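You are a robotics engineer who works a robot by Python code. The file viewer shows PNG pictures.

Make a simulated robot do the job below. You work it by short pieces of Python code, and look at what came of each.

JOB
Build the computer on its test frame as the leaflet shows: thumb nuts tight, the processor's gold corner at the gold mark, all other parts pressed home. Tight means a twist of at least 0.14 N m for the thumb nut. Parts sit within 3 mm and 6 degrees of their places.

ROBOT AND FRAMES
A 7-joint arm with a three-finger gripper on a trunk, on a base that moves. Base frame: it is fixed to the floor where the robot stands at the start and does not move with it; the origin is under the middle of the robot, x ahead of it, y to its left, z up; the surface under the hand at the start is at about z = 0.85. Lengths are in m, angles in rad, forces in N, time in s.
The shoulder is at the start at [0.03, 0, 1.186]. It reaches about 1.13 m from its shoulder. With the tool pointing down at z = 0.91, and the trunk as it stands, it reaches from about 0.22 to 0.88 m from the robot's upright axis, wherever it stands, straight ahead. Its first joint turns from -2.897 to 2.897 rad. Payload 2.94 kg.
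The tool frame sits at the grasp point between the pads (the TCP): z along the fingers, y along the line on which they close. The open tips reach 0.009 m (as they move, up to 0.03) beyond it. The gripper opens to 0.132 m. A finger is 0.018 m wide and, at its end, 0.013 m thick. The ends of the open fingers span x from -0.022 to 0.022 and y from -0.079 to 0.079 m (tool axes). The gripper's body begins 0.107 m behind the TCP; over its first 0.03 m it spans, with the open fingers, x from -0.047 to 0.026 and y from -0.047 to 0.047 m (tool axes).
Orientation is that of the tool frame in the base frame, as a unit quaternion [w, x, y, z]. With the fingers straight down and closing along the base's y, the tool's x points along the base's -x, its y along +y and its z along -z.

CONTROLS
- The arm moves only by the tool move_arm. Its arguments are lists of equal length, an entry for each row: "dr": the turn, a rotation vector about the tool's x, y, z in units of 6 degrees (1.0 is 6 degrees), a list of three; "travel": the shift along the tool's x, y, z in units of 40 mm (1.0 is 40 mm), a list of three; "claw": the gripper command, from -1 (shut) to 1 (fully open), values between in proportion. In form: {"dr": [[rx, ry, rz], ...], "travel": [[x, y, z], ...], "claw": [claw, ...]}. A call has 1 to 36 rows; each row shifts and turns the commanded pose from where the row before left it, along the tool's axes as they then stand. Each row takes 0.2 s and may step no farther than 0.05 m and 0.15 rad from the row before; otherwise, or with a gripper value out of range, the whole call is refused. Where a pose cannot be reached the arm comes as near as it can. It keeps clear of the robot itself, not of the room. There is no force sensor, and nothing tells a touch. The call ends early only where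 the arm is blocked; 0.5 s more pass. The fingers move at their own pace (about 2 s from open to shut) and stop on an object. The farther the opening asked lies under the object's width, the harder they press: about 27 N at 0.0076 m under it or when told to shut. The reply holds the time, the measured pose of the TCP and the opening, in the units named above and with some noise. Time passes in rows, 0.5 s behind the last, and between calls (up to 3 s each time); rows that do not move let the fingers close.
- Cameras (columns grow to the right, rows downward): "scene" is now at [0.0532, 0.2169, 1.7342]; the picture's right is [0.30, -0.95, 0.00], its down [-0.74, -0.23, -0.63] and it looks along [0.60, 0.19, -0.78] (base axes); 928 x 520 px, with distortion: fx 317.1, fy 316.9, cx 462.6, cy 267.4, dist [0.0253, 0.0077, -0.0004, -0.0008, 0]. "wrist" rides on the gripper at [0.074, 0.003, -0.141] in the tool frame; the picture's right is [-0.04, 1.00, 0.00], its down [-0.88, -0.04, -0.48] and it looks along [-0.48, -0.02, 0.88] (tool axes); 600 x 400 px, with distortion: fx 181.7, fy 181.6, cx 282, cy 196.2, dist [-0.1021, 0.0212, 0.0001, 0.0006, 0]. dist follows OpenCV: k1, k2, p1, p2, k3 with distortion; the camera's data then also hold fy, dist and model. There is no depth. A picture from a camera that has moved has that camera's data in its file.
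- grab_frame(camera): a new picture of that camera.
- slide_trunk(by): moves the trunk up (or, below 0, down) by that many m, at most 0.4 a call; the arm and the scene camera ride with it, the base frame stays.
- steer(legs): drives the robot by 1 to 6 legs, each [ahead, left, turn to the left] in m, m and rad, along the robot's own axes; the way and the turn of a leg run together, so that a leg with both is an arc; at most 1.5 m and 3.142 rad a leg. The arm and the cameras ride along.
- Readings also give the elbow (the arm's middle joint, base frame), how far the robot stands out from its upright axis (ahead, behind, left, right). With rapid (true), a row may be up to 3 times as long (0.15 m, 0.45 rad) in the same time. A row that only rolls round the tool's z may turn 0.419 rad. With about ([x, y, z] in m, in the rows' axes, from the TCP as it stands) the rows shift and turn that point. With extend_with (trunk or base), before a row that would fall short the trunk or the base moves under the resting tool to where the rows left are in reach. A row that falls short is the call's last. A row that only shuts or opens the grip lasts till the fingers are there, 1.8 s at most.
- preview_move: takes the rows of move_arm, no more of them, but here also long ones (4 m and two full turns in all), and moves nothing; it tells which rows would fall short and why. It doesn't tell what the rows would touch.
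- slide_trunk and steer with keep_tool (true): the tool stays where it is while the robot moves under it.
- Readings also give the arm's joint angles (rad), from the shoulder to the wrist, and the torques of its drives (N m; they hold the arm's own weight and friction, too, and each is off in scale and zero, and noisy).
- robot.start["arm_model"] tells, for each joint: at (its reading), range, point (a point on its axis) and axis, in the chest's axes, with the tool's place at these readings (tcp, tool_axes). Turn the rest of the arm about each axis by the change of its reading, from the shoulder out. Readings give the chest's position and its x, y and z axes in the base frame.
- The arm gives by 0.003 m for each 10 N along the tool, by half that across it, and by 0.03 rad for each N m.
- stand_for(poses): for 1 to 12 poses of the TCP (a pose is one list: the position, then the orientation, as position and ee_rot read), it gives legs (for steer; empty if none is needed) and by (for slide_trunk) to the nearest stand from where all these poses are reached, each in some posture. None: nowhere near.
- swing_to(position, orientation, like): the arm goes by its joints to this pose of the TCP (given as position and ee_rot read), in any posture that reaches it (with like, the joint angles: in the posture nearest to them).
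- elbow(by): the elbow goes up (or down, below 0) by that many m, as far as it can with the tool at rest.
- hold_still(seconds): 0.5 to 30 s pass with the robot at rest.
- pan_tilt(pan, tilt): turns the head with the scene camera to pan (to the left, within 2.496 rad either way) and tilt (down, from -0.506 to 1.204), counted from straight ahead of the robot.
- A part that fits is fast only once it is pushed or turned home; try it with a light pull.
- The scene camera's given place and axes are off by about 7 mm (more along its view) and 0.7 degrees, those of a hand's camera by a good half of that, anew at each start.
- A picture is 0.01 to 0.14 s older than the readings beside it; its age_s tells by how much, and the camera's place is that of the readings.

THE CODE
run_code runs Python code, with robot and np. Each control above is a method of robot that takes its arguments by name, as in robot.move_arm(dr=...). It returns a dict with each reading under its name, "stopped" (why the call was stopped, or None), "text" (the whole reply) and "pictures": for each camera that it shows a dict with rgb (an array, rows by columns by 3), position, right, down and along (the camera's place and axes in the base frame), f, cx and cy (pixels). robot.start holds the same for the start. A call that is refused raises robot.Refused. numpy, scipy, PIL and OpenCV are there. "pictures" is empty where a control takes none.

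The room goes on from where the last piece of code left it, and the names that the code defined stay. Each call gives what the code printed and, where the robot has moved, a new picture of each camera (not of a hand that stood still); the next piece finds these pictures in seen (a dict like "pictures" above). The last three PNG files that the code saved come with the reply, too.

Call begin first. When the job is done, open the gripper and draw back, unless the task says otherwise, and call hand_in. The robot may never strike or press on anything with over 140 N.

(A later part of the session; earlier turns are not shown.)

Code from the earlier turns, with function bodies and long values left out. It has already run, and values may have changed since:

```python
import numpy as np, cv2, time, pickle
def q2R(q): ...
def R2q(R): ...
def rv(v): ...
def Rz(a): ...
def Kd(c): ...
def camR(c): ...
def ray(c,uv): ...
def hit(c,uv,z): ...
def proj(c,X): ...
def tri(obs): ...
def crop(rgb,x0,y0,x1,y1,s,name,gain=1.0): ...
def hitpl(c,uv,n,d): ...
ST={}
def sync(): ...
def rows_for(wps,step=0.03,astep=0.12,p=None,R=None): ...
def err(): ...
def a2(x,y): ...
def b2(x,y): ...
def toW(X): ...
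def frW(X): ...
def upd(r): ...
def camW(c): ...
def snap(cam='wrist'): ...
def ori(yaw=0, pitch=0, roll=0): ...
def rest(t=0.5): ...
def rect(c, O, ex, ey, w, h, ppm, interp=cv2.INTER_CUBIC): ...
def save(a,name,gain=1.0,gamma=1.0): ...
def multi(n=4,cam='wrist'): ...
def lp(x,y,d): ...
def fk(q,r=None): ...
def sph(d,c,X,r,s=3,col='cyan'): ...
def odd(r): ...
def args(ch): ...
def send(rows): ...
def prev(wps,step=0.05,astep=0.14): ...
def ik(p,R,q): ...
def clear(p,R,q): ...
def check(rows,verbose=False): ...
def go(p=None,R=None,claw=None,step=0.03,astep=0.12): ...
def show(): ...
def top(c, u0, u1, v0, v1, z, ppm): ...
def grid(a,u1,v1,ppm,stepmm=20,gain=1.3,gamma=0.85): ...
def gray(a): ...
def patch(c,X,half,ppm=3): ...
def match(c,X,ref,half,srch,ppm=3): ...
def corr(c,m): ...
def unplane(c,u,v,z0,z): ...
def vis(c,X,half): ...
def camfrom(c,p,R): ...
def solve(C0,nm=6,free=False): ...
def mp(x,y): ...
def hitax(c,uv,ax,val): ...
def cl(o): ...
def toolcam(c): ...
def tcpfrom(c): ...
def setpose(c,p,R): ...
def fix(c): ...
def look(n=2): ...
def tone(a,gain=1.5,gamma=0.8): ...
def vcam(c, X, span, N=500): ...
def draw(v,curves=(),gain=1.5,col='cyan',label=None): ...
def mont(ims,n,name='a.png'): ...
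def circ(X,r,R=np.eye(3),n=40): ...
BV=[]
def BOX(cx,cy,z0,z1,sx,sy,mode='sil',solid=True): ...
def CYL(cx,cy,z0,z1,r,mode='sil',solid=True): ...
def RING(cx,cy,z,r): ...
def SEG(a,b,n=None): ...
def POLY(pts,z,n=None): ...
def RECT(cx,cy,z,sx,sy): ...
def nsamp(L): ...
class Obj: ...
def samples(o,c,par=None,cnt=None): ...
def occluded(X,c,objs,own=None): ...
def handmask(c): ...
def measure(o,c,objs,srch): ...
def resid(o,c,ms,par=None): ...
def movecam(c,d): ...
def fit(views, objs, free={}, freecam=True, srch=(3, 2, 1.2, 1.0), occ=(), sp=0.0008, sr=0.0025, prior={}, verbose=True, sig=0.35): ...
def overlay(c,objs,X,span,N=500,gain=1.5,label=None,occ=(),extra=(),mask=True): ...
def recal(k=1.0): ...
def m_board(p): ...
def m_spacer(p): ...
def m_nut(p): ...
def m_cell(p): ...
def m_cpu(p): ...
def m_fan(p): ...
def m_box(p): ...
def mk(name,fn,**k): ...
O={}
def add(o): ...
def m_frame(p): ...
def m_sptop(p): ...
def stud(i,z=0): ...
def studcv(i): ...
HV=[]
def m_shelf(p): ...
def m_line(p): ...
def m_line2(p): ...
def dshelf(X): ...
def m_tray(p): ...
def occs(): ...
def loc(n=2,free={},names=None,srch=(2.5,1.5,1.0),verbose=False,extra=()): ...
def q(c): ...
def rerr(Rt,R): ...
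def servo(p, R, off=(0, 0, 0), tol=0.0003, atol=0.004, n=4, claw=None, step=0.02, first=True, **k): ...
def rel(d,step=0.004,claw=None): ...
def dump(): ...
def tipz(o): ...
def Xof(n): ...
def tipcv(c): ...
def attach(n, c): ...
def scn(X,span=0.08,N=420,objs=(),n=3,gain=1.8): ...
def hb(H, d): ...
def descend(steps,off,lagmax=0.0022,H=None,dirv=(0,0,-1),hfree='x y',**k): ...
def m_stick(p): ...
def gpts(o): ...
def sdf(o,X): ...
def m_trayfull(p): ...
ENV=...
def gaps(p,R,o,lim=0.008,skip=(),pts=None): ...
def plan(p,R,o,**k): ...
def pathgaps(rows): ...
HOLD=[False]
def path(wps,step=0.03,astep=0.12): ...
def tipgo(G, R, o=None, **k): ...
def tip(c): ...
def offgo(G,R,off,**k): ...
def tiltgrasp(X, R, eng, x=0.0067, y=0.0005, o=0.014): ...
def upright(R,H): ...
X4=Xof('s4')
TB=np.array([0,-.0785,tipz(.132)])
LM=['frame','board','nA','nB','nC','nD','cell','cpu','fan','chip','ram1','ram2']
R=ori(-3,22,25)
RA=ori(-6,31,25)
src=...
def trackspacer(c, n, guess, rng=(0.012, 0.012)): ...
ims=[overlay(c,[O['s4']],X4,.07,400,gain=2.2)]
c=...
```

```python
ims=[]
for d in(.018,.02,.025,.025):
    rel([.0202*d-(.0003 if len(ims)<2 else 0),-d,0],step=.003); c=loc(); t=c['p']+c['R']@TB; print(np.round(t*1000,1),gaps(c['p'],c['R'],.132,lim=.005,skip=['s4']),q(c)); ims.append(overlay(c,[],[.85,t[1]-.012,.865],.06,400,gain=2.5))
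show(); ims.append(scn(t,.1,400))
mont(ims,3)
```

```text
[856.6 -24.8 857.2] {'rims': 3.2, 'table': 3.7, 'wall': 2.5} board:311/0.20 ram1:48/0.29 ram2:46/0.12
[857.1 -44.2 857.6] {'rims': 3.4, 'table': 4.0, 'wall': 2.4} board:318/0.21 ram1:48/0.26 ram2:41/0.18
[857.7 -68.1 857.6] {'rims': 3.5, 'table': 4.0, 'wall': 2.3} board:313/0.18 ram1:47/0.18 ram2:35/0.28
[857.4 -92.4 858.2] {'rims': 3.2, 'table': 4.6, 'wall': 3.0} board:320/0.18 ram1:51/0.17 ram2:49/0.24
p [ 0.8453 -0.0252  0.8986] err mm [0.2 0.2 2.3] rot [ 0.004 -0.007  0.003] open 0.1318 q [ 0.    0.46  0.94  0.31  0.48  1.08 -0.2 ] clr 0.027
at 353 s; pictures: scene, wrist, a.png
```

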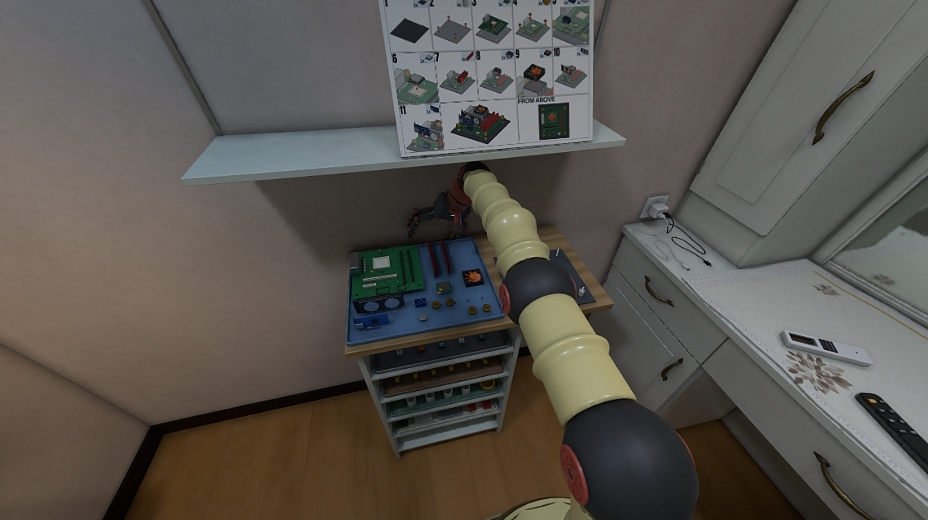

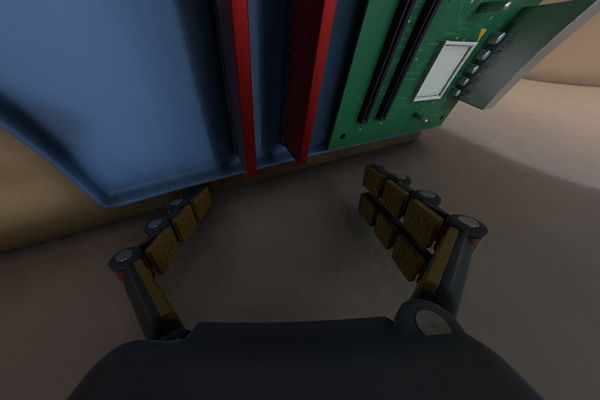

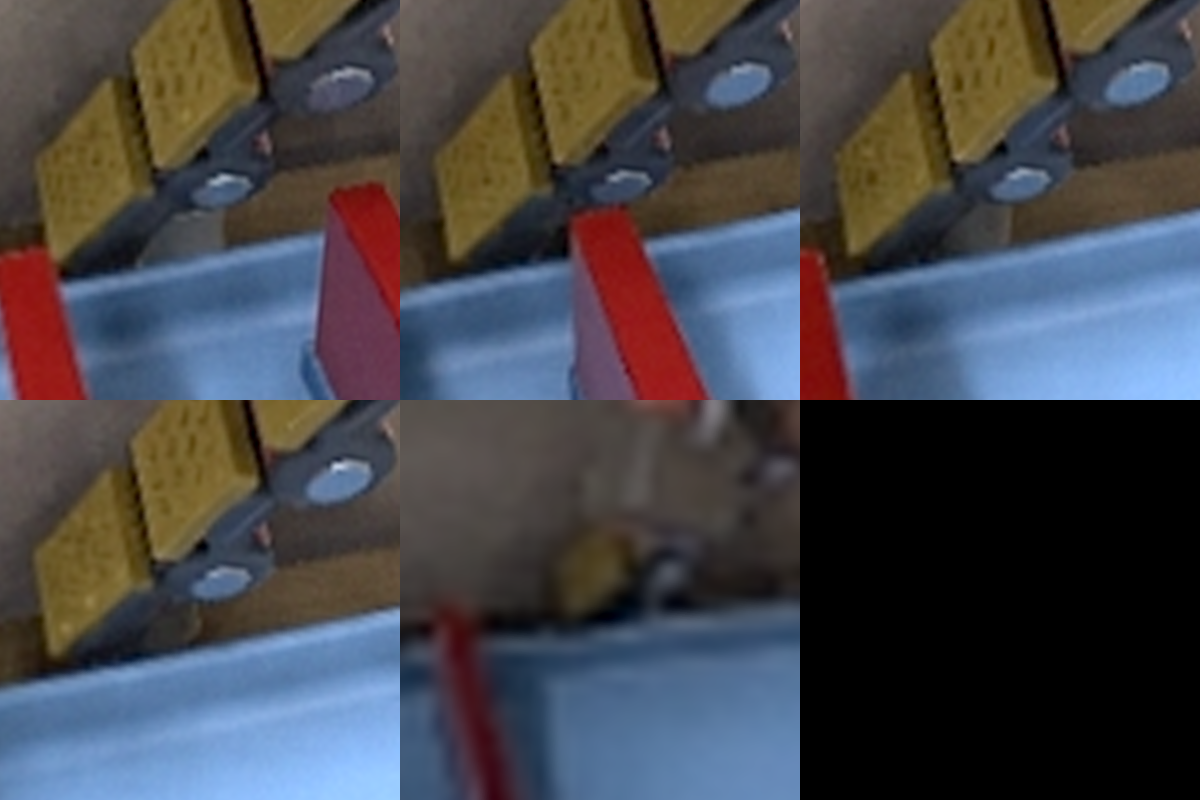

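```python
rel([-.0005,.028,0.001],step=.004); c=loc(4); t=c['p']+c['R']@TB; print(t)
O['s4'].par['z']=.866
trackspacer(c,'s4',[.857,-.10])
mont([overlay(c,[O['s4']],Xof('s4'),.06,500,gain=3,extra=[np.array([[.867+.0202*.14,-.14,.85],[.867+.0202*.06,-.06,.85]])]),scn(Xof('s4'),.08,500,gain=3,n=5)],2)
```

```text
[ 0.856  -0.0643  0.859 ]
s4 [ 860.5 -100.   866. ] score 0.76
at 354 s; pictures: scene, wrist, a.png
```

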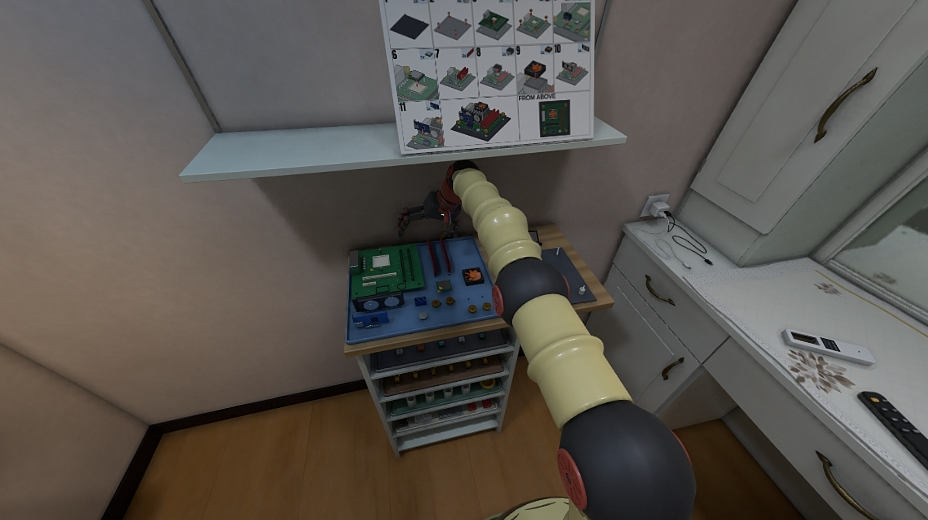

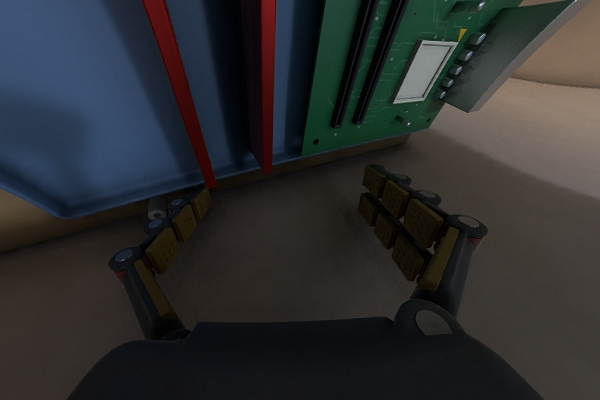

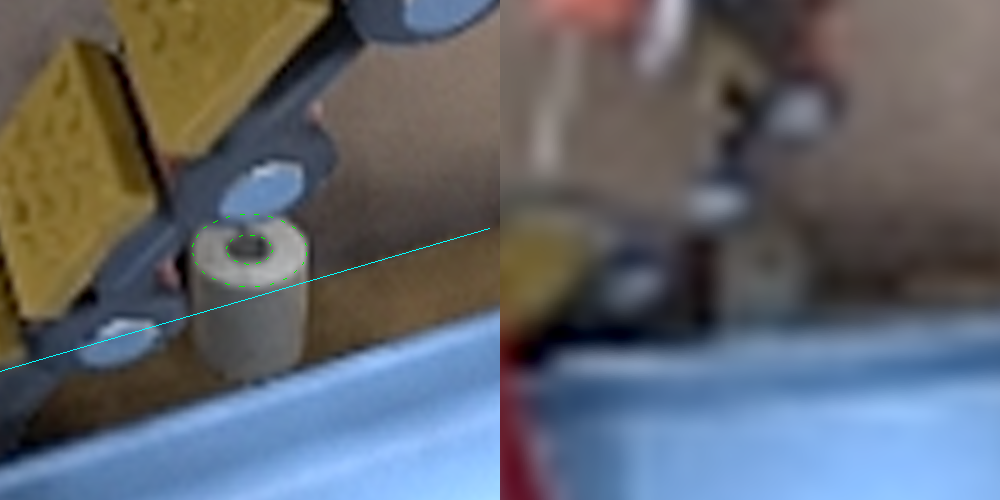

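```python
from scipy.ndimage import gaussian_filter
def wallp(c,u,v0,z1,w,h):
    a=rect(c,[u-.0202*v0,v0,z1],np.array([.0202,-1,0]),[0,0,-1],w,h,0.8).mean(2); a=np.log(a+5); return gaussian_filter(a,1.0)-gaussian_filter(a,5)
for A,B,v0,z1,w,h in ((BV[0],BV[1],-.18,1.03,.10,.12),(BV[1],BV[2],-.085,1.03,.10,.12),(BV[2],BV[3],.02,1.03,.1,.12),(BV[3],BV[4],.12,1.03,.12,.12),(HV[4],HV[5],.08,1.1,.16,.18)):
    us=np.arange(.85,.915,.001); sc=[]
    for u in us:
        a=wallp(A,u,v0,z1,w,h)[8:-8,8:-8]; b=wallp(B,u,v0,z1,w,h)[8:-8,8:-8]; sc.append(np.corrcoef(a.ravel(),b.ravel())[0,1])
    print(us[np.argmax(sc)].round(4),np.max(sc).round(2),np.round(sc[::5],2))
```

```text
0.87 0.58 [0.19 0.29 0.42 0.54 0.58 0.52 0.4  0.27 0.17 0.12 0.09 0.06 0.04 0.02]
0.871 0.65 [ 0.01  0.1   0.29  0.51  0.65  0.56  0.32  0.09 -0.03 -0.06 -0.03 -0.01 -0.02 -0.04]
0.872 0.52 [-0.02  0.06  0.2   0.39  0.51  0.48  0.36  0.23  0.15  0.12  0.1   0.1   0.11  0.09]
0.87 0.6 [0.22 0.34 0.46 0.56 0.6  0.57 0.49 0.39 0.29 0.21 0.16 0.13 0.12 0.11]
0.874 0.29 [0.11 0.16 0.21 0.25 0.28 0.28 0.27 0.24 0.2  0.16 0.12 0.09 0.06 0.04]
at 354 s; pictures: none, as the robot has not moved
```

```python
ENV[3].par['x']=0.9205
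def zig(v0,n,dv=.008,uo=.8592,ui=.8545,z=.8575):
    wp=[]; v=v0
    def W(u,v): return (np.array([u-.0202*v,v,z])-R@TB+ST['bp'],rv(ST['ba'])@R,1.0)
    for i in range(n):
        wp+=[W(uo,v+.003),W(uo,v+.003),W(uo,v),W(ui,v-dv),W(ui,v-dv),W(ui,v-dv+.003)]; v-=dv
    path(wp,step=.003); return v
c=servo([.859,-.080,.8575],R,off=TB,tol=.0008,n=2,step=.004); print(gaps(c['p'],c['R'],.132))
v=zig(-.0895,3)
c=loc(); print(c['p']+c['R']@TB)
rel([0,.028,0.001],step=.004); c=loc(4); 
trackspacer(c,'s4',[.858,v-.009])
mont([overlay(c,[O['s4']],Xof('s4'),.06,450,gain=3),scn(Xof('s4'),.08,450,gain=3,n=5)],2)
```

```text
servo [ 0.11 -2.3   0.46] [ 4.1 -3.4  2.1] sd [0.18 0.11 0.19]
  servo [-0.56  0.66  0.91] [ 2.  -4.   0.8] sd [0.18 0.12 0.19]
  servo [ 0.7   0.41 -0.55] [ 2.6 -2.5  2.1] sd [0.18 0.11 0.19]
{'rims': 4.0, 'table': 4.5, 'wall': 5.4}
[ 0.8567 -0.1105  0.8577]
s4 [ 861.5 -120.5  866. ] score 0.75
at 367 s; pictures: scene, wrist, a.png
```

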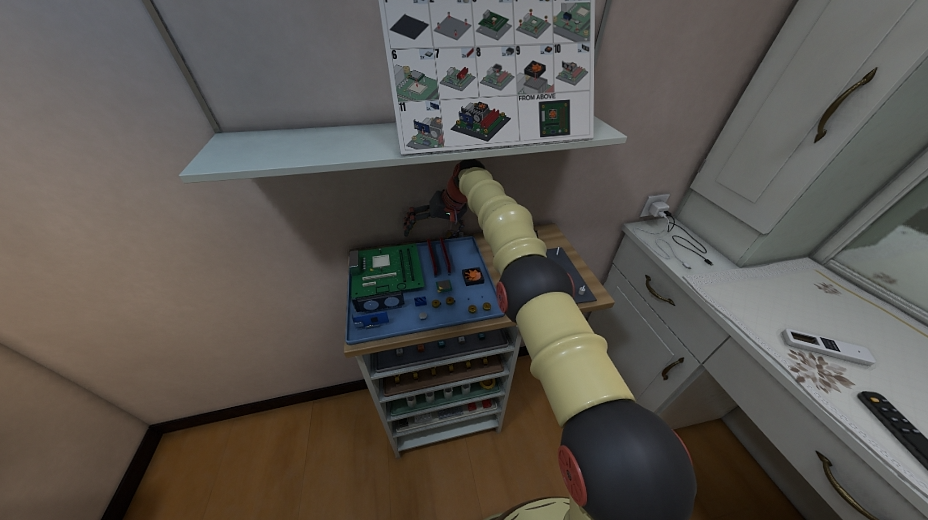

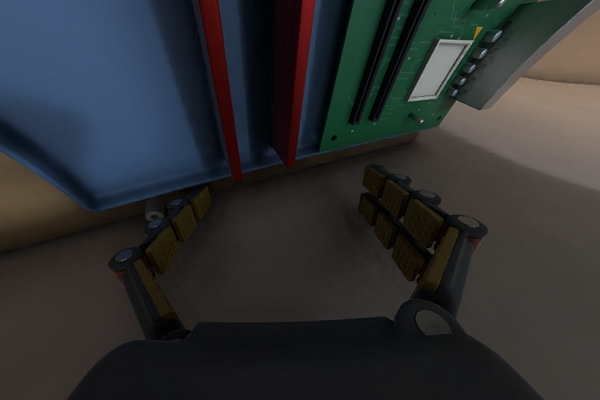

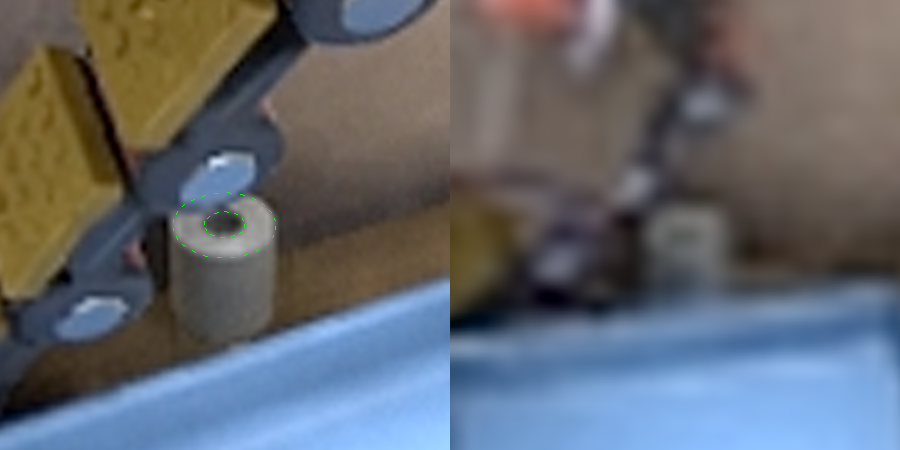

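```python
ims=[]
for k in range(2):
    v0=Xof('s4')[1]+.0075
    c=servo([.8590-.0202*v0,v0+.007,.8585],R,off=TB,tol=.001,n=1,step=.004)
    v=zig(v0,4,dv=.008,uo=.8600,ui=.8555,z=.8585)
    rel([0,.028,0.001],step=.004); c=loc(4); print(q(c),gaps(c['p'],c['R'],.132))
    s=trackspacer(c,'s4',[.861,v-.007]); X4=Xof('s4'); print('to wall',870.5-.0202*X4[1]*1000-X4[0]*1000)
    ims.append(overlay(c,[O['s4']],X4,.06,450,gain=3))
    if s<.6: break
mont(ims,2)
```

```text
servo [-0.45 -1.14  0.47] [ 2.1 -3.   0.6] sd [0.21 0.15 0.21]
  servo [-0.36  1.26  0.36] [ 2.5 -2.9  1.3] sd [0.21 0.15 0.21]
board:309/0.18 ram1:51/0.15 ram2:49/0.15 {'rims': 4.3, 'table': 6.0, 'wall': 5.7, 's4': -1.7}
s4 [ 865. -151.  866.] score 0.62
to wall 8.550200000000018
  servo [-0.43  0.3  -0.75] [-3.9  5.4  1.7] sd [0.25 0.22 0.25]
board:302/0.17 ram1:51/0.17 ram2:50/0.08 {'rims': 4.3, 'table': 6.9, 'wall': 6.0, 's4': -1.6}
s4 [ 866. -181.  866.] score 0.52
to wall 8.156200000000013
at 395 s; pictures: scene, wrist, a.png
```

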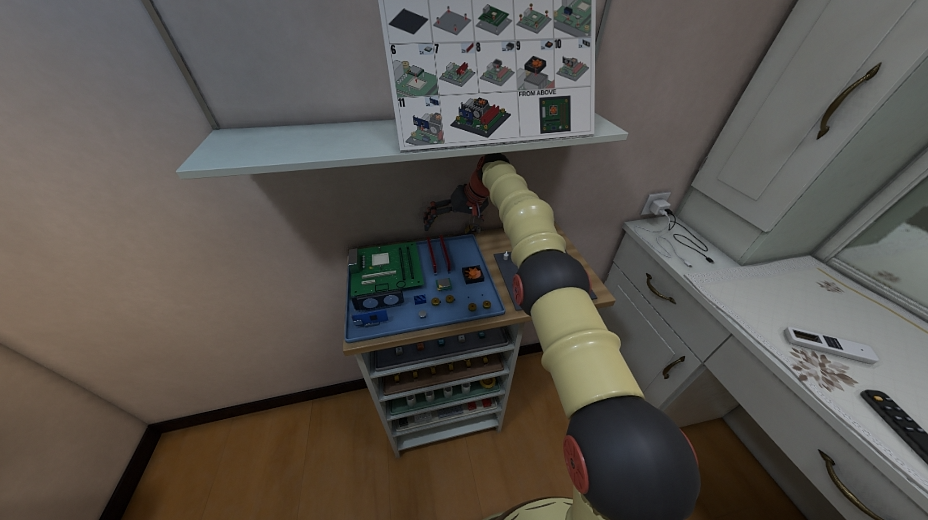

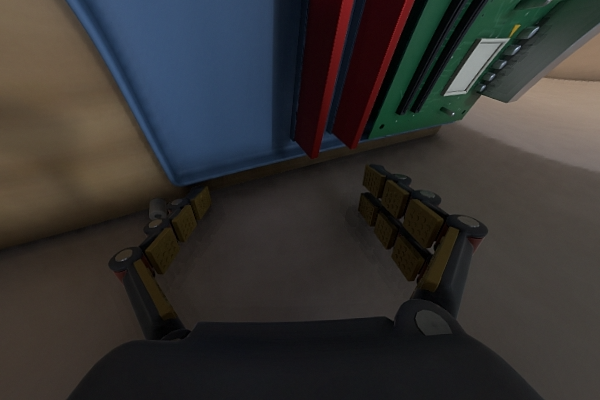

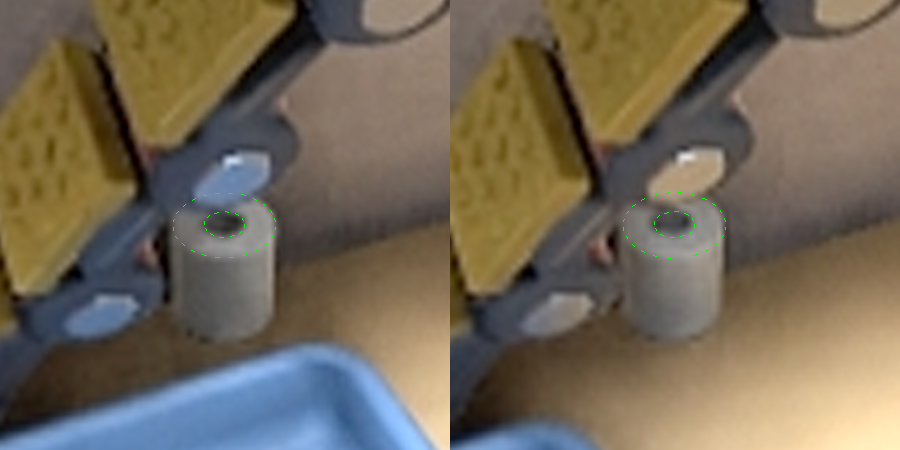

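```python
c=servo([.8615,-.162,.859],R,off=TB,tol=.001,n=1,step=.004)
c,ok=descend([.001]*9,TB,dirv=(1,0,0),lagmax=0.002)
print(gaps(c['p'],c['R'],.132,skip=['s4']))
X=c['p']+gpts(.132)@c['R'].T; d=.8705-.0202*X[:,1]-X[:,0]; g=gpts(.132); print('thumb',d[g[:,1]<0].min(),'fingers',d[g[:,1]>0].min())
mont([overlay(c,[O['s4']],X4+[0,.01,0],.06,450,gain=3)],1)
```

```text
servo [ 0.26  0.99 -0.31] [ 3.8 -6.8  1.7] sd [0.27 0.27 0.26]
  servo [ 0.15  0.41 -0.56] [ 4.4 -6.7  2.5] sd [0.27 0.27 0.27]
[ 863.22 -161.44  859.45] lag -0.87 dtau [-1.9  1.5  0.2] o 0.1318 
[ 863.54 -160.77  858.48] lag -0.19 dtau [-0.2  0.6  0. ] o 0.1318 
[ 864.92 -161.38  858.91] lag -0.57 dtau [-1.5  0.6  0.6] o 0.1318 
[ 865.72 -160.78  858.72] lag -0.37 dtau [-0.7  0.5 -0.3] o 0.1318 
[ 866.05 -160.17  857.77] lag 0.30 dtau [-1.9  1.2  0.3] o 0.1318 
[ 867.31 -159.56  858.07] lag 0.04 dtau [-1.3  1.  -0.1] o 0.1318 
[ 867.34 -159.93  858.06] lag 1.02 dtau [-1.4 -0.2 -0.8] o 0.1318 
[ 867.35 -159.93  858.05] lag 2.00 dtau [-0.9 -0.2 -0.7] o 0.1318 
[ 867.51 -159.88  858.06] lag 2.84 dtau [-1.5 -0.8 -1.9] o 0.1318 
{'table': 4.6, 'wall': -2.2}
thumb -0.002176495212159457 fingers -0.0015918989794654337
at 402 s; pictures: scene, wrist, a.png
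```

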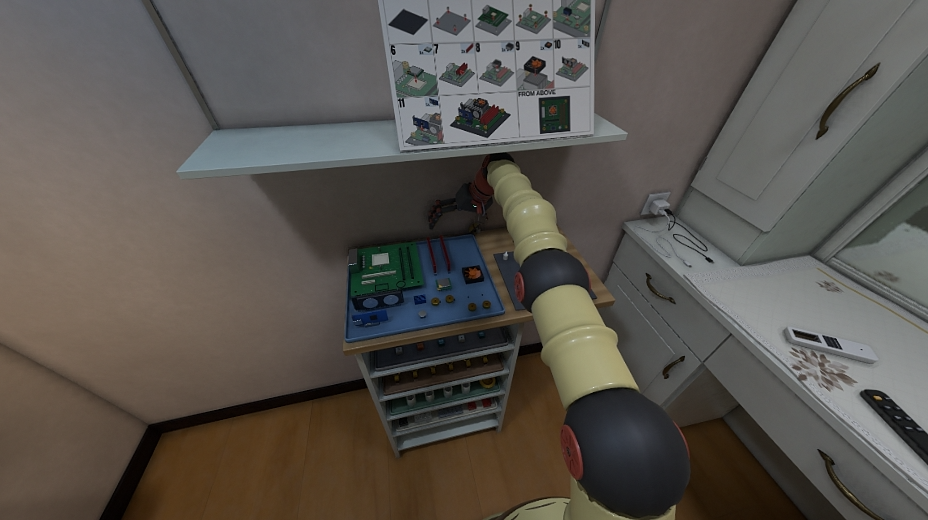

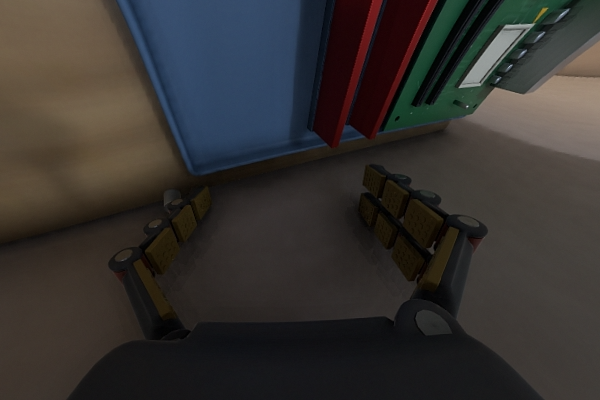

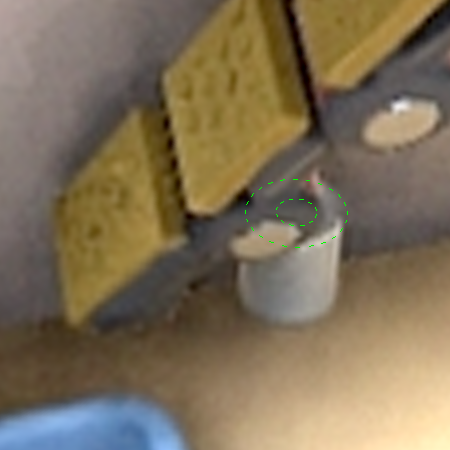

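```python
ENV[3].par['x']=0.9225
rel([-.0035,0,0],step=.003)
SKIP={'s4','wall'}
c=servo([.8630+.0202*.168,-.168,.8595],R,off=TB,tol=.0008,n=1,step=.004)
v=zig(-.172,5,dv=.011,uo=.8634,ui=.8615,z=.8595)
rel([-.003,.034,0.001],step=.004); c=loc(4); print(q(c),c['p']+c['R']@TB,v)
s=trackspacer(c,'s4',[.866,v-.007]); X4=Xof('s4'); print('to wall',872-.0202*X4[1]*1000-X4[0]*1000)
mont([overlay(c,[O['s4']],X4,.06,450,gain=3)],1)
```

```text
servo [-0.28 -1.67  1.51] [-2.1  3.4 -7. ] sd [0.26 0.29 0.27]
  servo [-0.21 -0.38  0.32] [-2.   3.7 -6.8] sd [0.26 0.29 0.28]
frame:1/0.12 board:281/0.18 ram1:50/0.18 ram2:51/0.14 [ 0.8622 -0.1904  0.8594] -0.22700000000000004
s4 [ 866.2 -234.   866. ] score 0.51
to wall 10.574084021706199
at 418 s; pictures: scene, wrist, a.png
```

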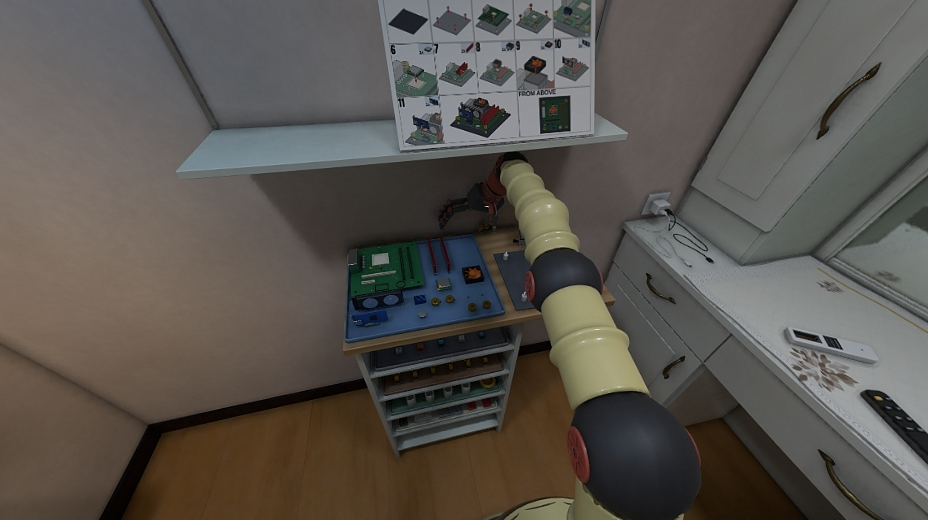

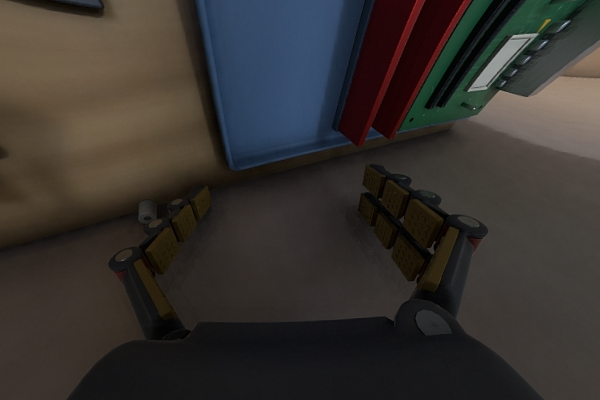

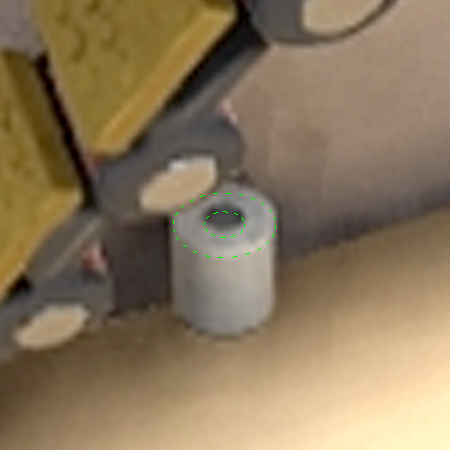

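```python
SKIP=set()
TP=np.array([0,-.066,tipz(.132)])
O['s4'].fn=m_spacer; O['s4'].par['h']=.016
offgo([.835,-.192,.861],R,TB,step=.008)
R2=ori(12,20,16); n2=R2[:,1].copy(); n2[2]=0; n2/=np.linalg.norm(n2); print(np.degrees(np.arctan2(-n2[0],n2[1])))
offgo([.832,-.215,.862],R2,TP,step=.008); c=loc(3,free={'s4':'x y'},verbose=True); X4=Xof('s4'); print(q(c))
def padpose(X4,R2,back,lat,z):
    n=R2[:,1].copy(); n[2]=0; n/=np.linalg.norm(n); t=np.array([n[1],-n[0],0]); G=X4-n*(.007+back)-t*lat; G[2]=z; return G,n
G,n2=padpose(X4,R2,.003,.006,.8578); print(G); plan(G-R2@TP,R2,.132)
mont([overlay(c,[O['s4']],X4,.08,450,gain=2.5,extra=tipcv(c))],1)
```

```text
17.601239458455858
frame:15/0.52 board:497/0.24 cpu:35/0.80 fan:56/0.17 ram1:46/0.19 ram2:47/0.11
[ 0.8635 -0.2454  0.8578]
gaps {'table': 1.4, 'wall': 2.1, 's4': 3.7} shelf 0.030 q [ 0.18  0.67  0.71  0.25  0.4   1.32 -0.51]
at 421 s; pictures: scene, wrist, a.png
```

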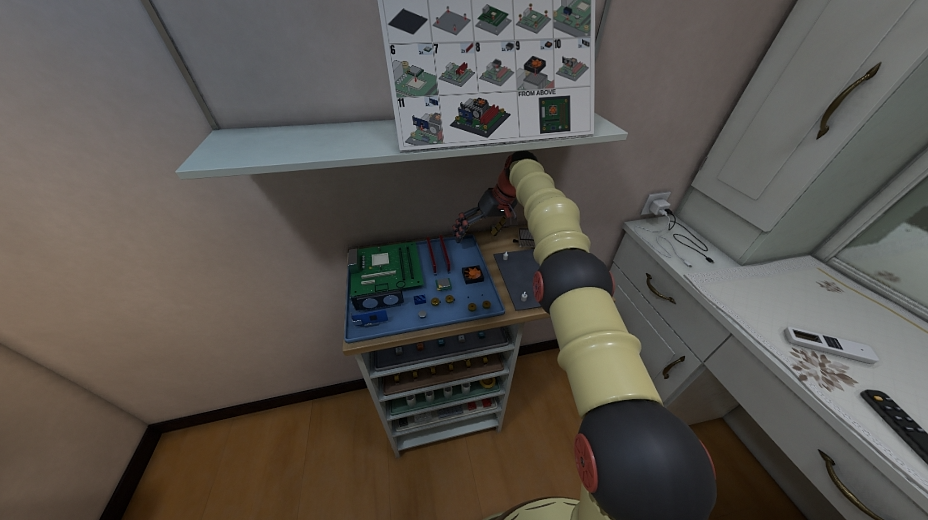

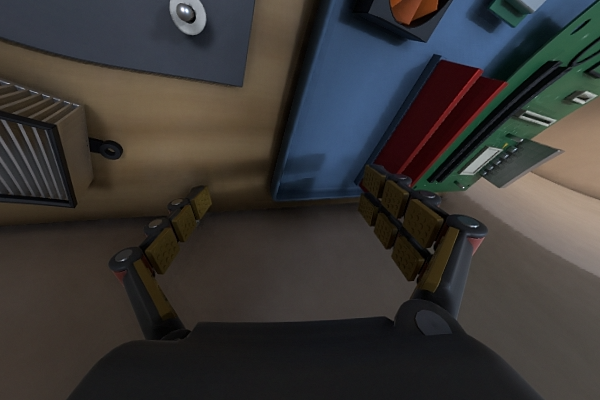

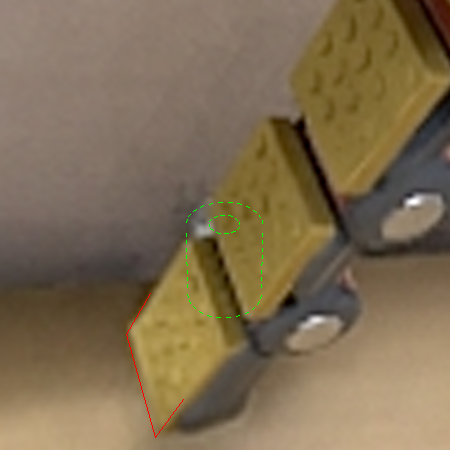

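```python
offgo([.838,-.256,.860],R2,TP,step=.008); c=loc(3,free={'s4':'x y'},verbose=True); X4=Xof('s4'); print(q(c))
ims=[overlay(c,[O['s4']],X4,.06,400,gain=2.5,extra=tipcv(c))]
G,n2=padpose(X4,R2,.004,.0055,.858); plan(G-R2@TP,R2,.132)
SKIP={'wall'}
offgo(G-[.004,.003,0],R2,TP,step=.004); c=servo(G,R2,off=TP,tol=.0008,n=2,step=.004); print(gaps(c['p'],c['R'],.132))
ims.append(overlay(c,[O['s4']],X4,.06,400,gain=2.5,extra=tipcv(c)))
rel(n2*.016+[-.001,0,0],step=.003); rel(-n2*.003); c=loc(3); trackspacer(c,'s4',(X4+n2*.012)[:2],(.006,.006)); fit([c],[O['s4']],{'s4':'x y'},freecam=False,srch=(2,1)); X4=Xof('s4'); print('to wall',872-.0202*X4[1]*1000-X4[0]*1000)
ims.append(overlay(c,[O['s4']],X4,.06,400,gain=2.5,extra=tipcv(c)))
mont(ims,3)
```

```text
s4 x=868.25(0.41) y=-236.06(0.21) n 52 med 0.16
frame:20/0.29 board:432/0.23 cpu:37/0.49 fan:59/0.12 ram1:50/0.15 ram2:53/0.15 s4:52/0.16
gaps {'table': 1.6, 'wall': -0.7, 's4': 4.7} shelf 0.030 q [ 0.19  0.69  0.69  0.25  0.4   1.32 -0.51]
  servo [0.75 3.08 0.63] [-5.6  0.3  3.2] sd [0.2  0.22 0.22]
  servo [ 0.41 -1.65  0.41] [-4.7  0.7  3.2] sd [0.25 0.27 0.24]
  servo [-0.18  0.86  0.13] [-5.6  0.1  2.5] sd [0.31 0.29 0.24]
{'table': 1.3, 'wall': -0.9, 's4': 5.6}
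s4 [ 865.9 -225.4  866. ] score 0.65
s4 x=865.90(0.21) y=-225.42(0.11) n 52 med 0.12
to wall 10.6559430857302
at 429 s; pictures: scene, wrist, a.png
```

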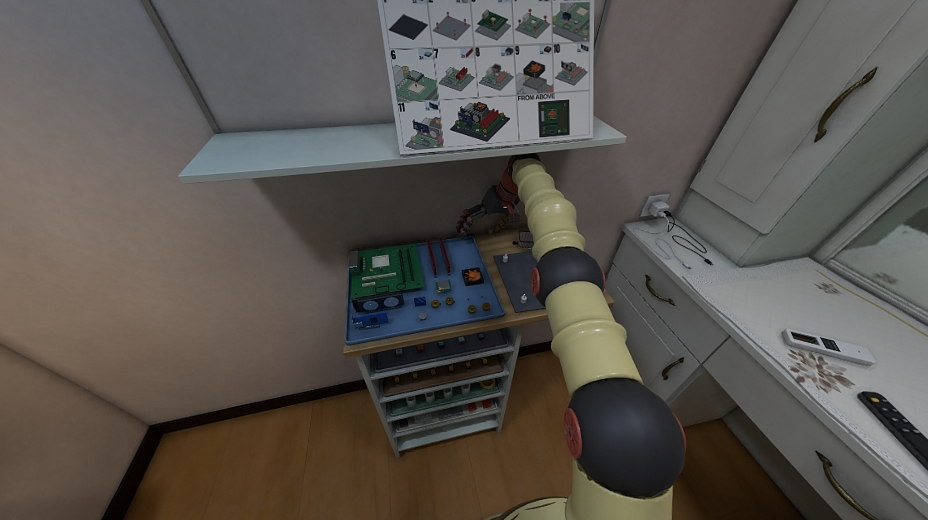

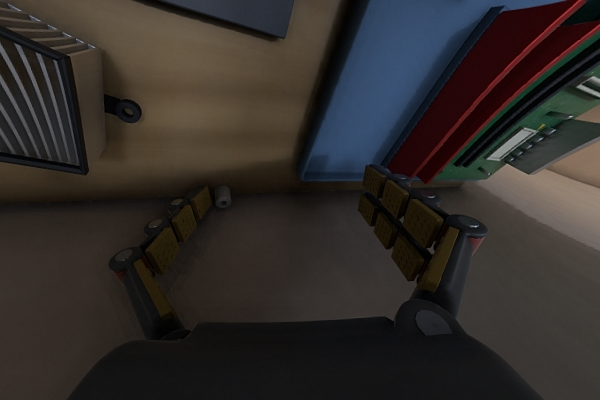

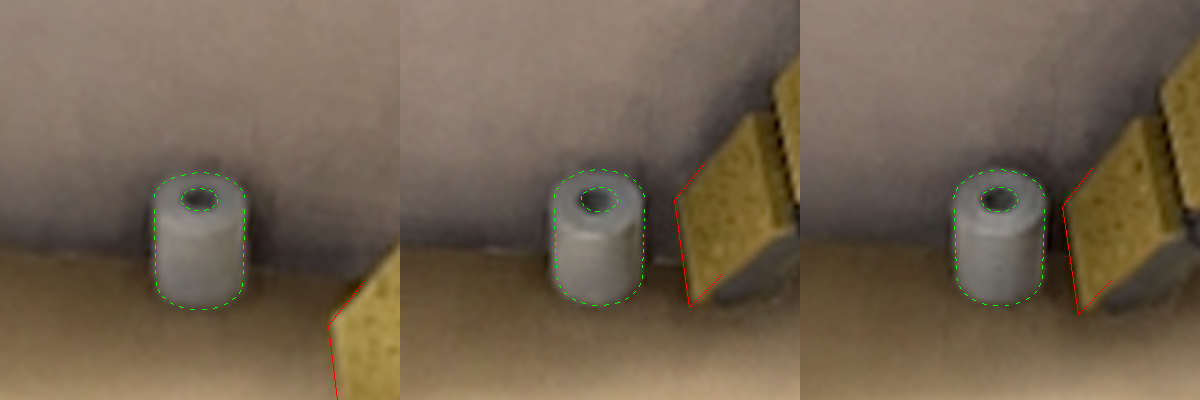

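```python
ims=[]
for o_,L in(((20,22,15),.010),((30,25,14),.012)):
    R2=ori(*o_); G,n2=padpose(X4,R2,.003,.005,.8582); print(np.degrees(np.arctan2(-n2[0],n2[1]))); plan(G-R2@TP,R2,.132)
    g=gaps(G-R2@TP,R2,.132)
    if g.get('wall',9)<-1.2: print('skip'); break
    offgo(G-[.003,.002,0],R2,TP,step=.004); c=servo(G,R2,off=TP,tol=.001,n=1,step=.004); show()
    rel(n2*(L+.004)+[-.001,0,0],step=.003); rel(-n2*.003); c=loc(3); trackspacer(c,'s4',(X4+n2*L)[:2],(.006,.006)); fit([c],[O['s4']],{'s4':'x y'},freecam=False,srch=(2,1)); X4=Xof('s4'); print('to wall',872-.0202*X4[1]*1000-X4[0]*1000)
    ims.append(overlay(c,[O['s4']],X4,.06,400,gain=2.5,extra=tipcv(c)))
mont(ims,2)
```

```text
25.73189583343278
gaps {'table': 1.7, 'wall': -1.6, 's4': 3.7} shelf 0.030 q [ 0.19  0.65  0.72  0.28  0.44  1.31 -0.67]
skip
Traceback (most recent call last):
  File "code71", line 10, in <module>
    mont(ims,2)
    ~~~~^^^^^^^
ValueError: need at least one array to concatenate
at 429 s; pictures: none, as the robot has not moved
```

```python
ims=[]
for it in range(3):
    for yaw in range(36,10,-2):
        R2=ori(yaw,22,15); G,n2=padpose(X4,R2,.002,.0053,.8582)
        if gaps(G-R2@TP,R2,.132).get('wall',9)>-0.5: break
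    print(yaw,np.degrees(np.arctan2(-n2[0],n2[1]))); plan(G-R2@TP,R2,.132); L=.008
    offgo(G-[.002,.002,0],R2,TP,step=.004); c=servo(G,R2,off=TP,tol=.001,n=1,step=.004); show()
    rel(n2*(L+.003)+[-.001,0,0],step=.003); rel(-n2*.003); c=loc(3); trackspacer(c,'s4',(X4+n2*L)[:2],(.006,.006)); fit([c],[O['s4']],{'s4':'x y'},freecam=False,srch=(2,1)); X4=Xof('s4'); dw=872.5-.0202*X4[1]*1000-X4[0]*1000; print('to wall',dw)
    ims.append(overlay(c,[O['s4']],X4,.06,400,gain=2.5,extra=tipcv(c)))
    if dw>19.5: break
mont(ims,3)
```

```text
18 23.731895833432784
gaps {'table': 1.7, 'wall': -0.3, 's4': 2.7} shelf 0.029 q [ 0.18  0.64  0.74  0.29  0.43  1.28 -0.64]
  servo [-0.23 -0.81 -0.04] [ 4.  -1.2  0.5] sd [0.1  0.2  0.21]
p [ 0.8355 -0.1791  0.8825] err mm [-1.3 -0.9 -1.8] rot [ 0.002 -0.002 -0.003] open 0.1318 q [ 0.18  0.61  0.75  0.3   0.43  1.28 -0.64] clr 0.029
s4 [ 861.9 -217.5  866. ] score 0.71
s4 x=861.92(0.21) y=-217.45(0.13) n 52 med 0.12
to wall 14.968127242006062
30 35.73189583343277
gaps {'table': 1.7, 'wall': -0.3, 's4': 2.7} shelf 0.031 q [ 0.19  0.7   0.68  0.27  0.45  1.4  -0.83]
  servo [ 0.02  0.91 -0.55] [ 0.6 -1.5 -1.5] sd [0.13 0.17 0.26]
  servo [ 0.74  0.75 -0.43] [ 0.5  0.3 -1.4] sd [0.13 0.18 0.26]
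p [ 0.8228 -0.1805  0.8833] err mm [-1.  -2.8 -0.7] rot [ 0.003 -0.006 -0.002] open 0.1318 q [ 0.2   0.67  0.7   0.29  0.46  1.4  -0.84] clr 0.030
s4 [ 858.6 -209.7  866. ] score 0.75
s4 x=858.57(0.21) y=-209.67(0.16) n 51 med 0.22
to wall 18.170260526243396
36 41.73189583343279
gaps {'table': 1.7, 'wall': 1.1, 's4': 2.7} shelf 0.032 q [ 0.19  0.73  0.65  0.27  0.46  1.45 -0.92]
  servo [-0.56 -0.99  0.43] [ 0.5 -3.3  0.7] sd [0.13 0.15 0.22]
  servo [-0.88 -0.09  0.12] [ 0.1 -2.6  1.1] sd [0.13 0.15 0.22]
p [ 0.8178 -0.1766  0.884 ] err mm [ 0.6 -2.6  0. ] rot [ 0.002 -0.003  0.001] open 0.1318 q [ 0.2   0.71  0.65  0.28  0.46  1.45 -0.93] clr 0.030
s4 [ 852.3 -202.2  866. ] score 0.82
s4 x=852.29(0.19) y=-202.21(0.14) n 52 med 0.13
to wall 24.296449965894112
at 441 s; pictures: scene, wrist, a.png
```

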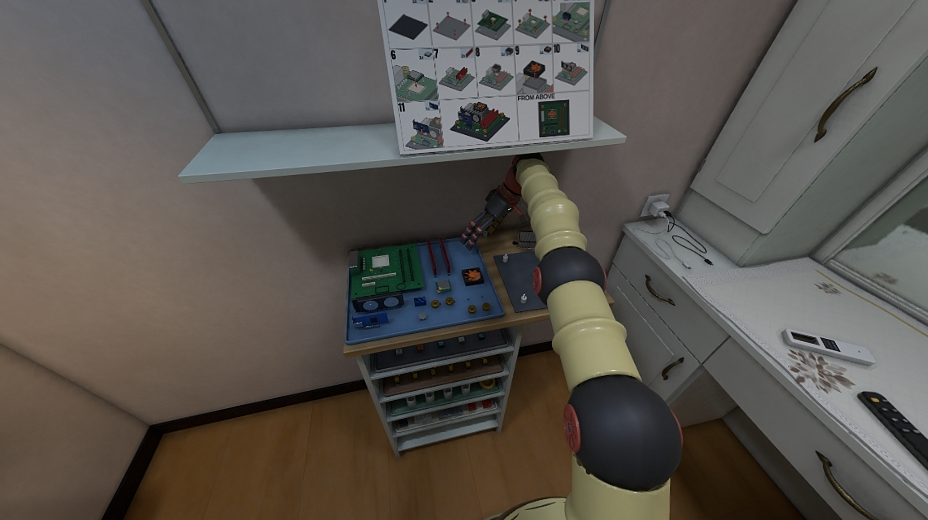

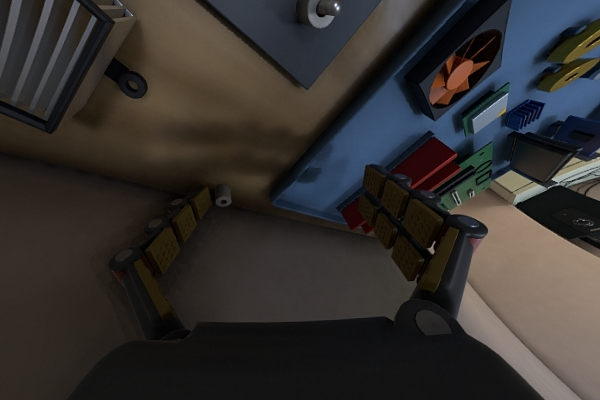

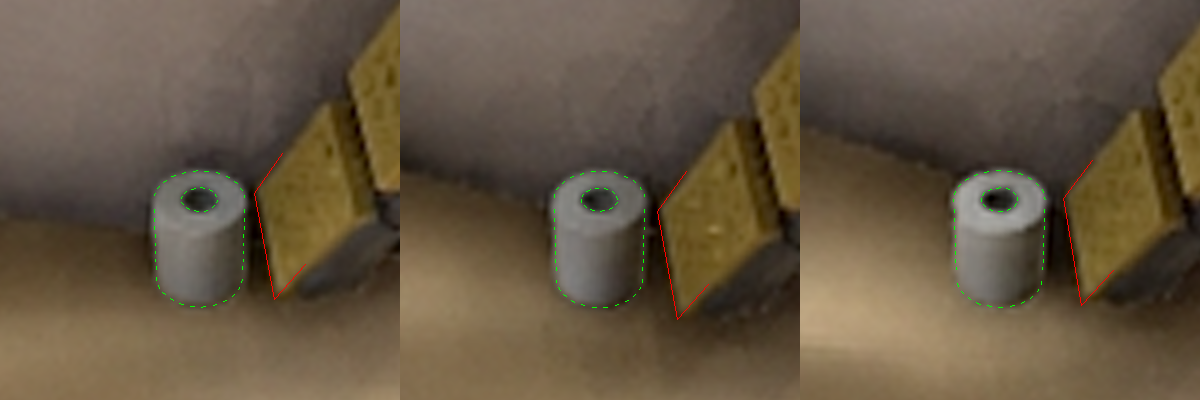

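```python
G,n2=padpose(X4,R2,.002,.001,.8582); L=.010
c=servo(G,R2,off=TP,tol=.001,n=1,step=.004)
rel(n2*(L+.003),step=.003); rel(-n2*.004); c=loc(3); trackspacer(c,'s4',(X4+n2*L)[:2],(.006,.006)); fit([c],[O['s4']],{'s4':'x y'},freecam=False,srch=(2,1)); X4=Xof('s4'); dw=872.5-.0202*X4[1]*1000-X4[0]*1000; print('to wall',dw)
SKIP=set()
t=c['p']+c['R']@TP
offgo(t+[-.002,-.004,.002],R2,TP,step=.004)
offgo(t+[-.025,-.03,.012],ori(20,24,12),TP,step=.006); show()
R=ori(0,24); p=tiltgrasp(X4,R,.0085); plan(p,R,.024); plan(p+[-.03,0,.004],R,.024)
go(p+[-.04,0,.016]+ST['bp'],ori(0,27),step=.008); show()
go(claw=cl(.026)); rest(.5)
c=servo(p+[-.022,0,.002],R,tol=.001,n=1,step=.006,free={'s4':'x y'},verbose=True); X4=Xof('s4'); print(q(c)); show()
mont([overlay(c,[O['s4']],X4,.06,450,gain=2.5,extra=tipcv(c))],1)
```

```text
servo [ 0.65 -0.01 -0.33] [2.4 4.2 0.8] sd [0.11 0.14 0.19]
s4 [ 844.7 -193.3  866. ] score 0.83
s4 x=844.74(0.17) y=-193.30(0.13) n 52 med 0.11
to wall 31.66611167643032
p [ 0.7971 -0.1756  0.8913] err mm [ 0.1 -0.5 -1.6] rot [ 0.004 -0.006 -0.001] open 0.1318 q [ 0.18  0.37  0.92  0.46  0.43  1.16 -0.72] clr 0.026
gaps {'table': 1.2, 'wall': 3.0, 's4': 4.7} shelf 0.019 q [ 0.08  0.42  0.87  0.47  0.04  0.97 -0.1 ]
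gaps {'table': 5.2} shelf 0.019 q [ 0.08  0.29  0.96  0.54  0.04  0.93 -0.11]
p [ 0.8008 -0.191   0.9061] err mm [0.  0.8 1.3] rot [-0.    -0.009 -0.006] open 0.1318 q [ 0.09  0.17  1.03  0.6   0.06  0.86 -0.11] clr 0.014
s4 x=844.21(0.41) y=-192.99(0.36) n 52 med 0.18
  servo [ 0.66  0.29 -0.3 ] [-2.6 -0.   0.7] sd [0.18 0.33 0.33]
frame:20/0.11 board:32/0.21 ram1:37/0.12 ram2:50/0.16 s4:52/0.18
p [ 0.8192 -0.1947  0.8912] err mm [ 0.3 -2.9  0.4] rot [ 0.001 -0.005 -0.003] open 0.0261 q [ 0.09  0.3   0.94  0.53  0.05  0.95 -0.11] clr 0.020
at 451 s; pictures: scene, wrist, a.png
```

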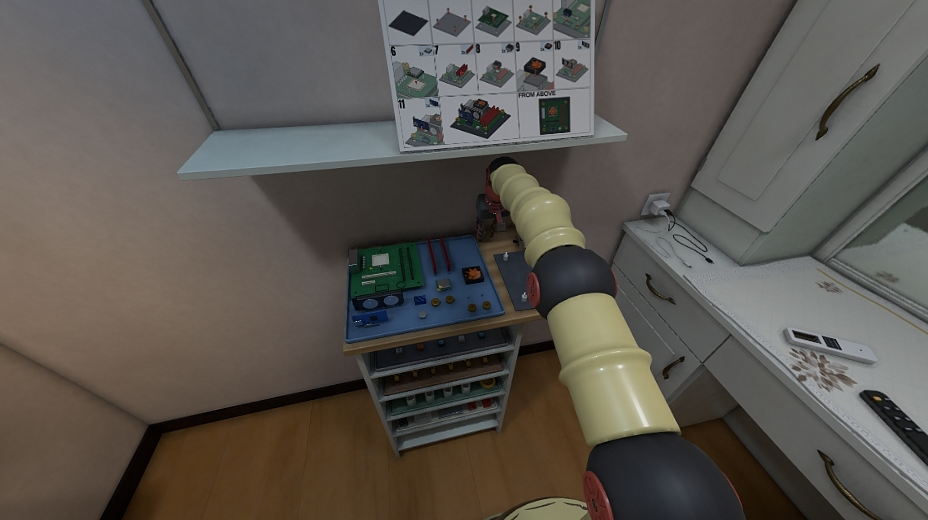

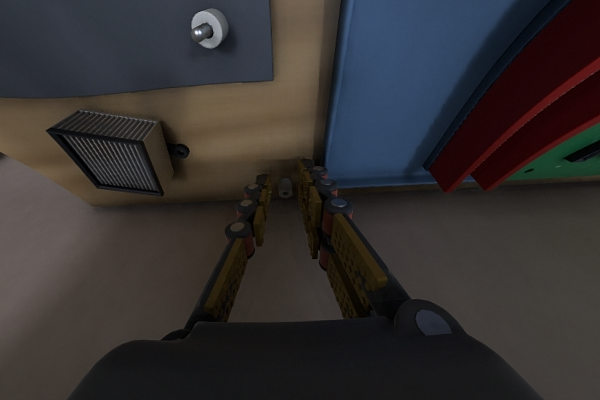

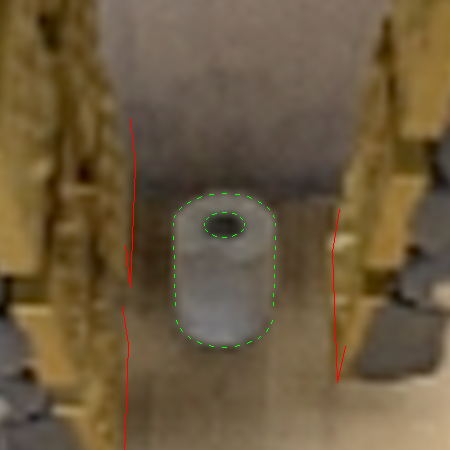

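```python
p=tiltgrasp(X4,R,.0083)
c=servo(p+[-.003,0,.001],R,tol=.0007,n=2,step=.004,names=LM+['s4'])
c=servo(p,R,tol=.0006,n=2,step=.004,names=LM+['s4']); print(gaps(c['p'],c['R'],.026),attach('s4',c))
go(claw=cl(0.008)); rest(0.5); show()
c=loc(3); H=attach('s4',c); print(H); h=H.copy(); fit([c],[h],{h.name:'x y'},freecam=False,srch=(2,1.2,1))
i1=overlay(c,[h],H.wpose(c)[0],.04,450,gain=2.5)
if 0.0125<ST['open']<0.0155:
    H=h; O['s4'].par['z']=0; HOLD[0]=True; off=hb(H,0); t0=c['p']+c['R']@off
    offgo(t0+[-.002,0,.004],R,off,step=.003)
    offgo([.80,-.192,.877],ori(0,28),off,step=.008); show()
    offgo([.74,-.188,.885],ori(0,28),off,step=.012); show()
    offgo([.67,-.188,.915],ori(0,25),off,step=.012)
    offgo([.67,-.37,.917],R,off,step=.02); show()
c=loc(4); h=H.copy(); fit([c],[h],{h.name:'x y'},freecam=False,srch=(2,1.2,1)); print(q(c))
mont([i1,overlay(c,[h],H.wpose(c)[0],.04,450,gain=2)],2)
```

```text
servo [-0.56 -0.5  -0.11] [-2.6 -0.6 -1.8] sd [0.09 0.13 0.18]
  servo [-0.58  0.56  0.47] [-2.7 -0.9 -1.9] sd [0.09 0.12 0.18]
  servo [ 1.61 -0.1  -0.05] [-1.3  2.   5.2] sd [0.1  0.13 0.21]
  servo [-1.63  0.29 -0.06] [  6.7  -3.8 -10.7] sd [0.08 0.12 0.17]
  servo [-0.13  0.4  -0.37] [-1.9 -2.9 -2.5] sd [0.09 0.12 0.17]
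{'table': 1.7, 'wall': 3.5, 's4': 5.3} s4_h x=5.22 y=0.85 z=22.12 rx=0.00d ry=0.00d rz=0.00d h=16.00 r=6.84 rh=2.70
p [ 0.8386 -0.1926  0.8893] err mm [-1.4 -1.6  0.4] rot [-0.004 -0.     0.002] open 0.0135 q [ 0.08  0.4   0.87  0.48  0.04  0.98 -0.11] clr 0.018
s4_h x=4.89 y=0.23 z=22.21 rx=0.00d ry=0.00d rz=0.00d h=16.00 r=6.84 rh=2.70
s4_h x=4.07(0.18) y=1.11(0.25) n 25 med 0.16
p [ 0.7918 -0.1923  0.8988] err mm [-1.3 -2.2 -0.3] rot [ 0.002  0.    -0.002] open 0.0135 q [ 0.09  0.14  1.04  0.64  0.06  0.83 -0.11] clr 0.023
p [ 0.732  -0.1869  0.9062] err mm [-1.2 -0.8 -0.9] rot [ 0.002  0.    -0.002] open 0.0135 q [ 0.09 -0.09  1.16  0.79  0.06  0.79 -0.12] clr 0.042
p [ 0.6651 -0.3692  0.9386] err mm [ 0.4 -1.  -0.9] rot [-0.001  0.     0.   ] open 0.0135 q [ 0.4  -0.11  1.12  0.78  0.2   0.96 -0.48] clr 0.070
s4_h x=3.94(0.19) y=1.06(0.24) n 27 med 0.18
frame:48/0.12 board:124/0.20 cpu:25/0.26 fan:158/0.15 ram1:79/0.16 ram2:93/0.20
at 466 s; pictures: scene, wrist, a.png
```

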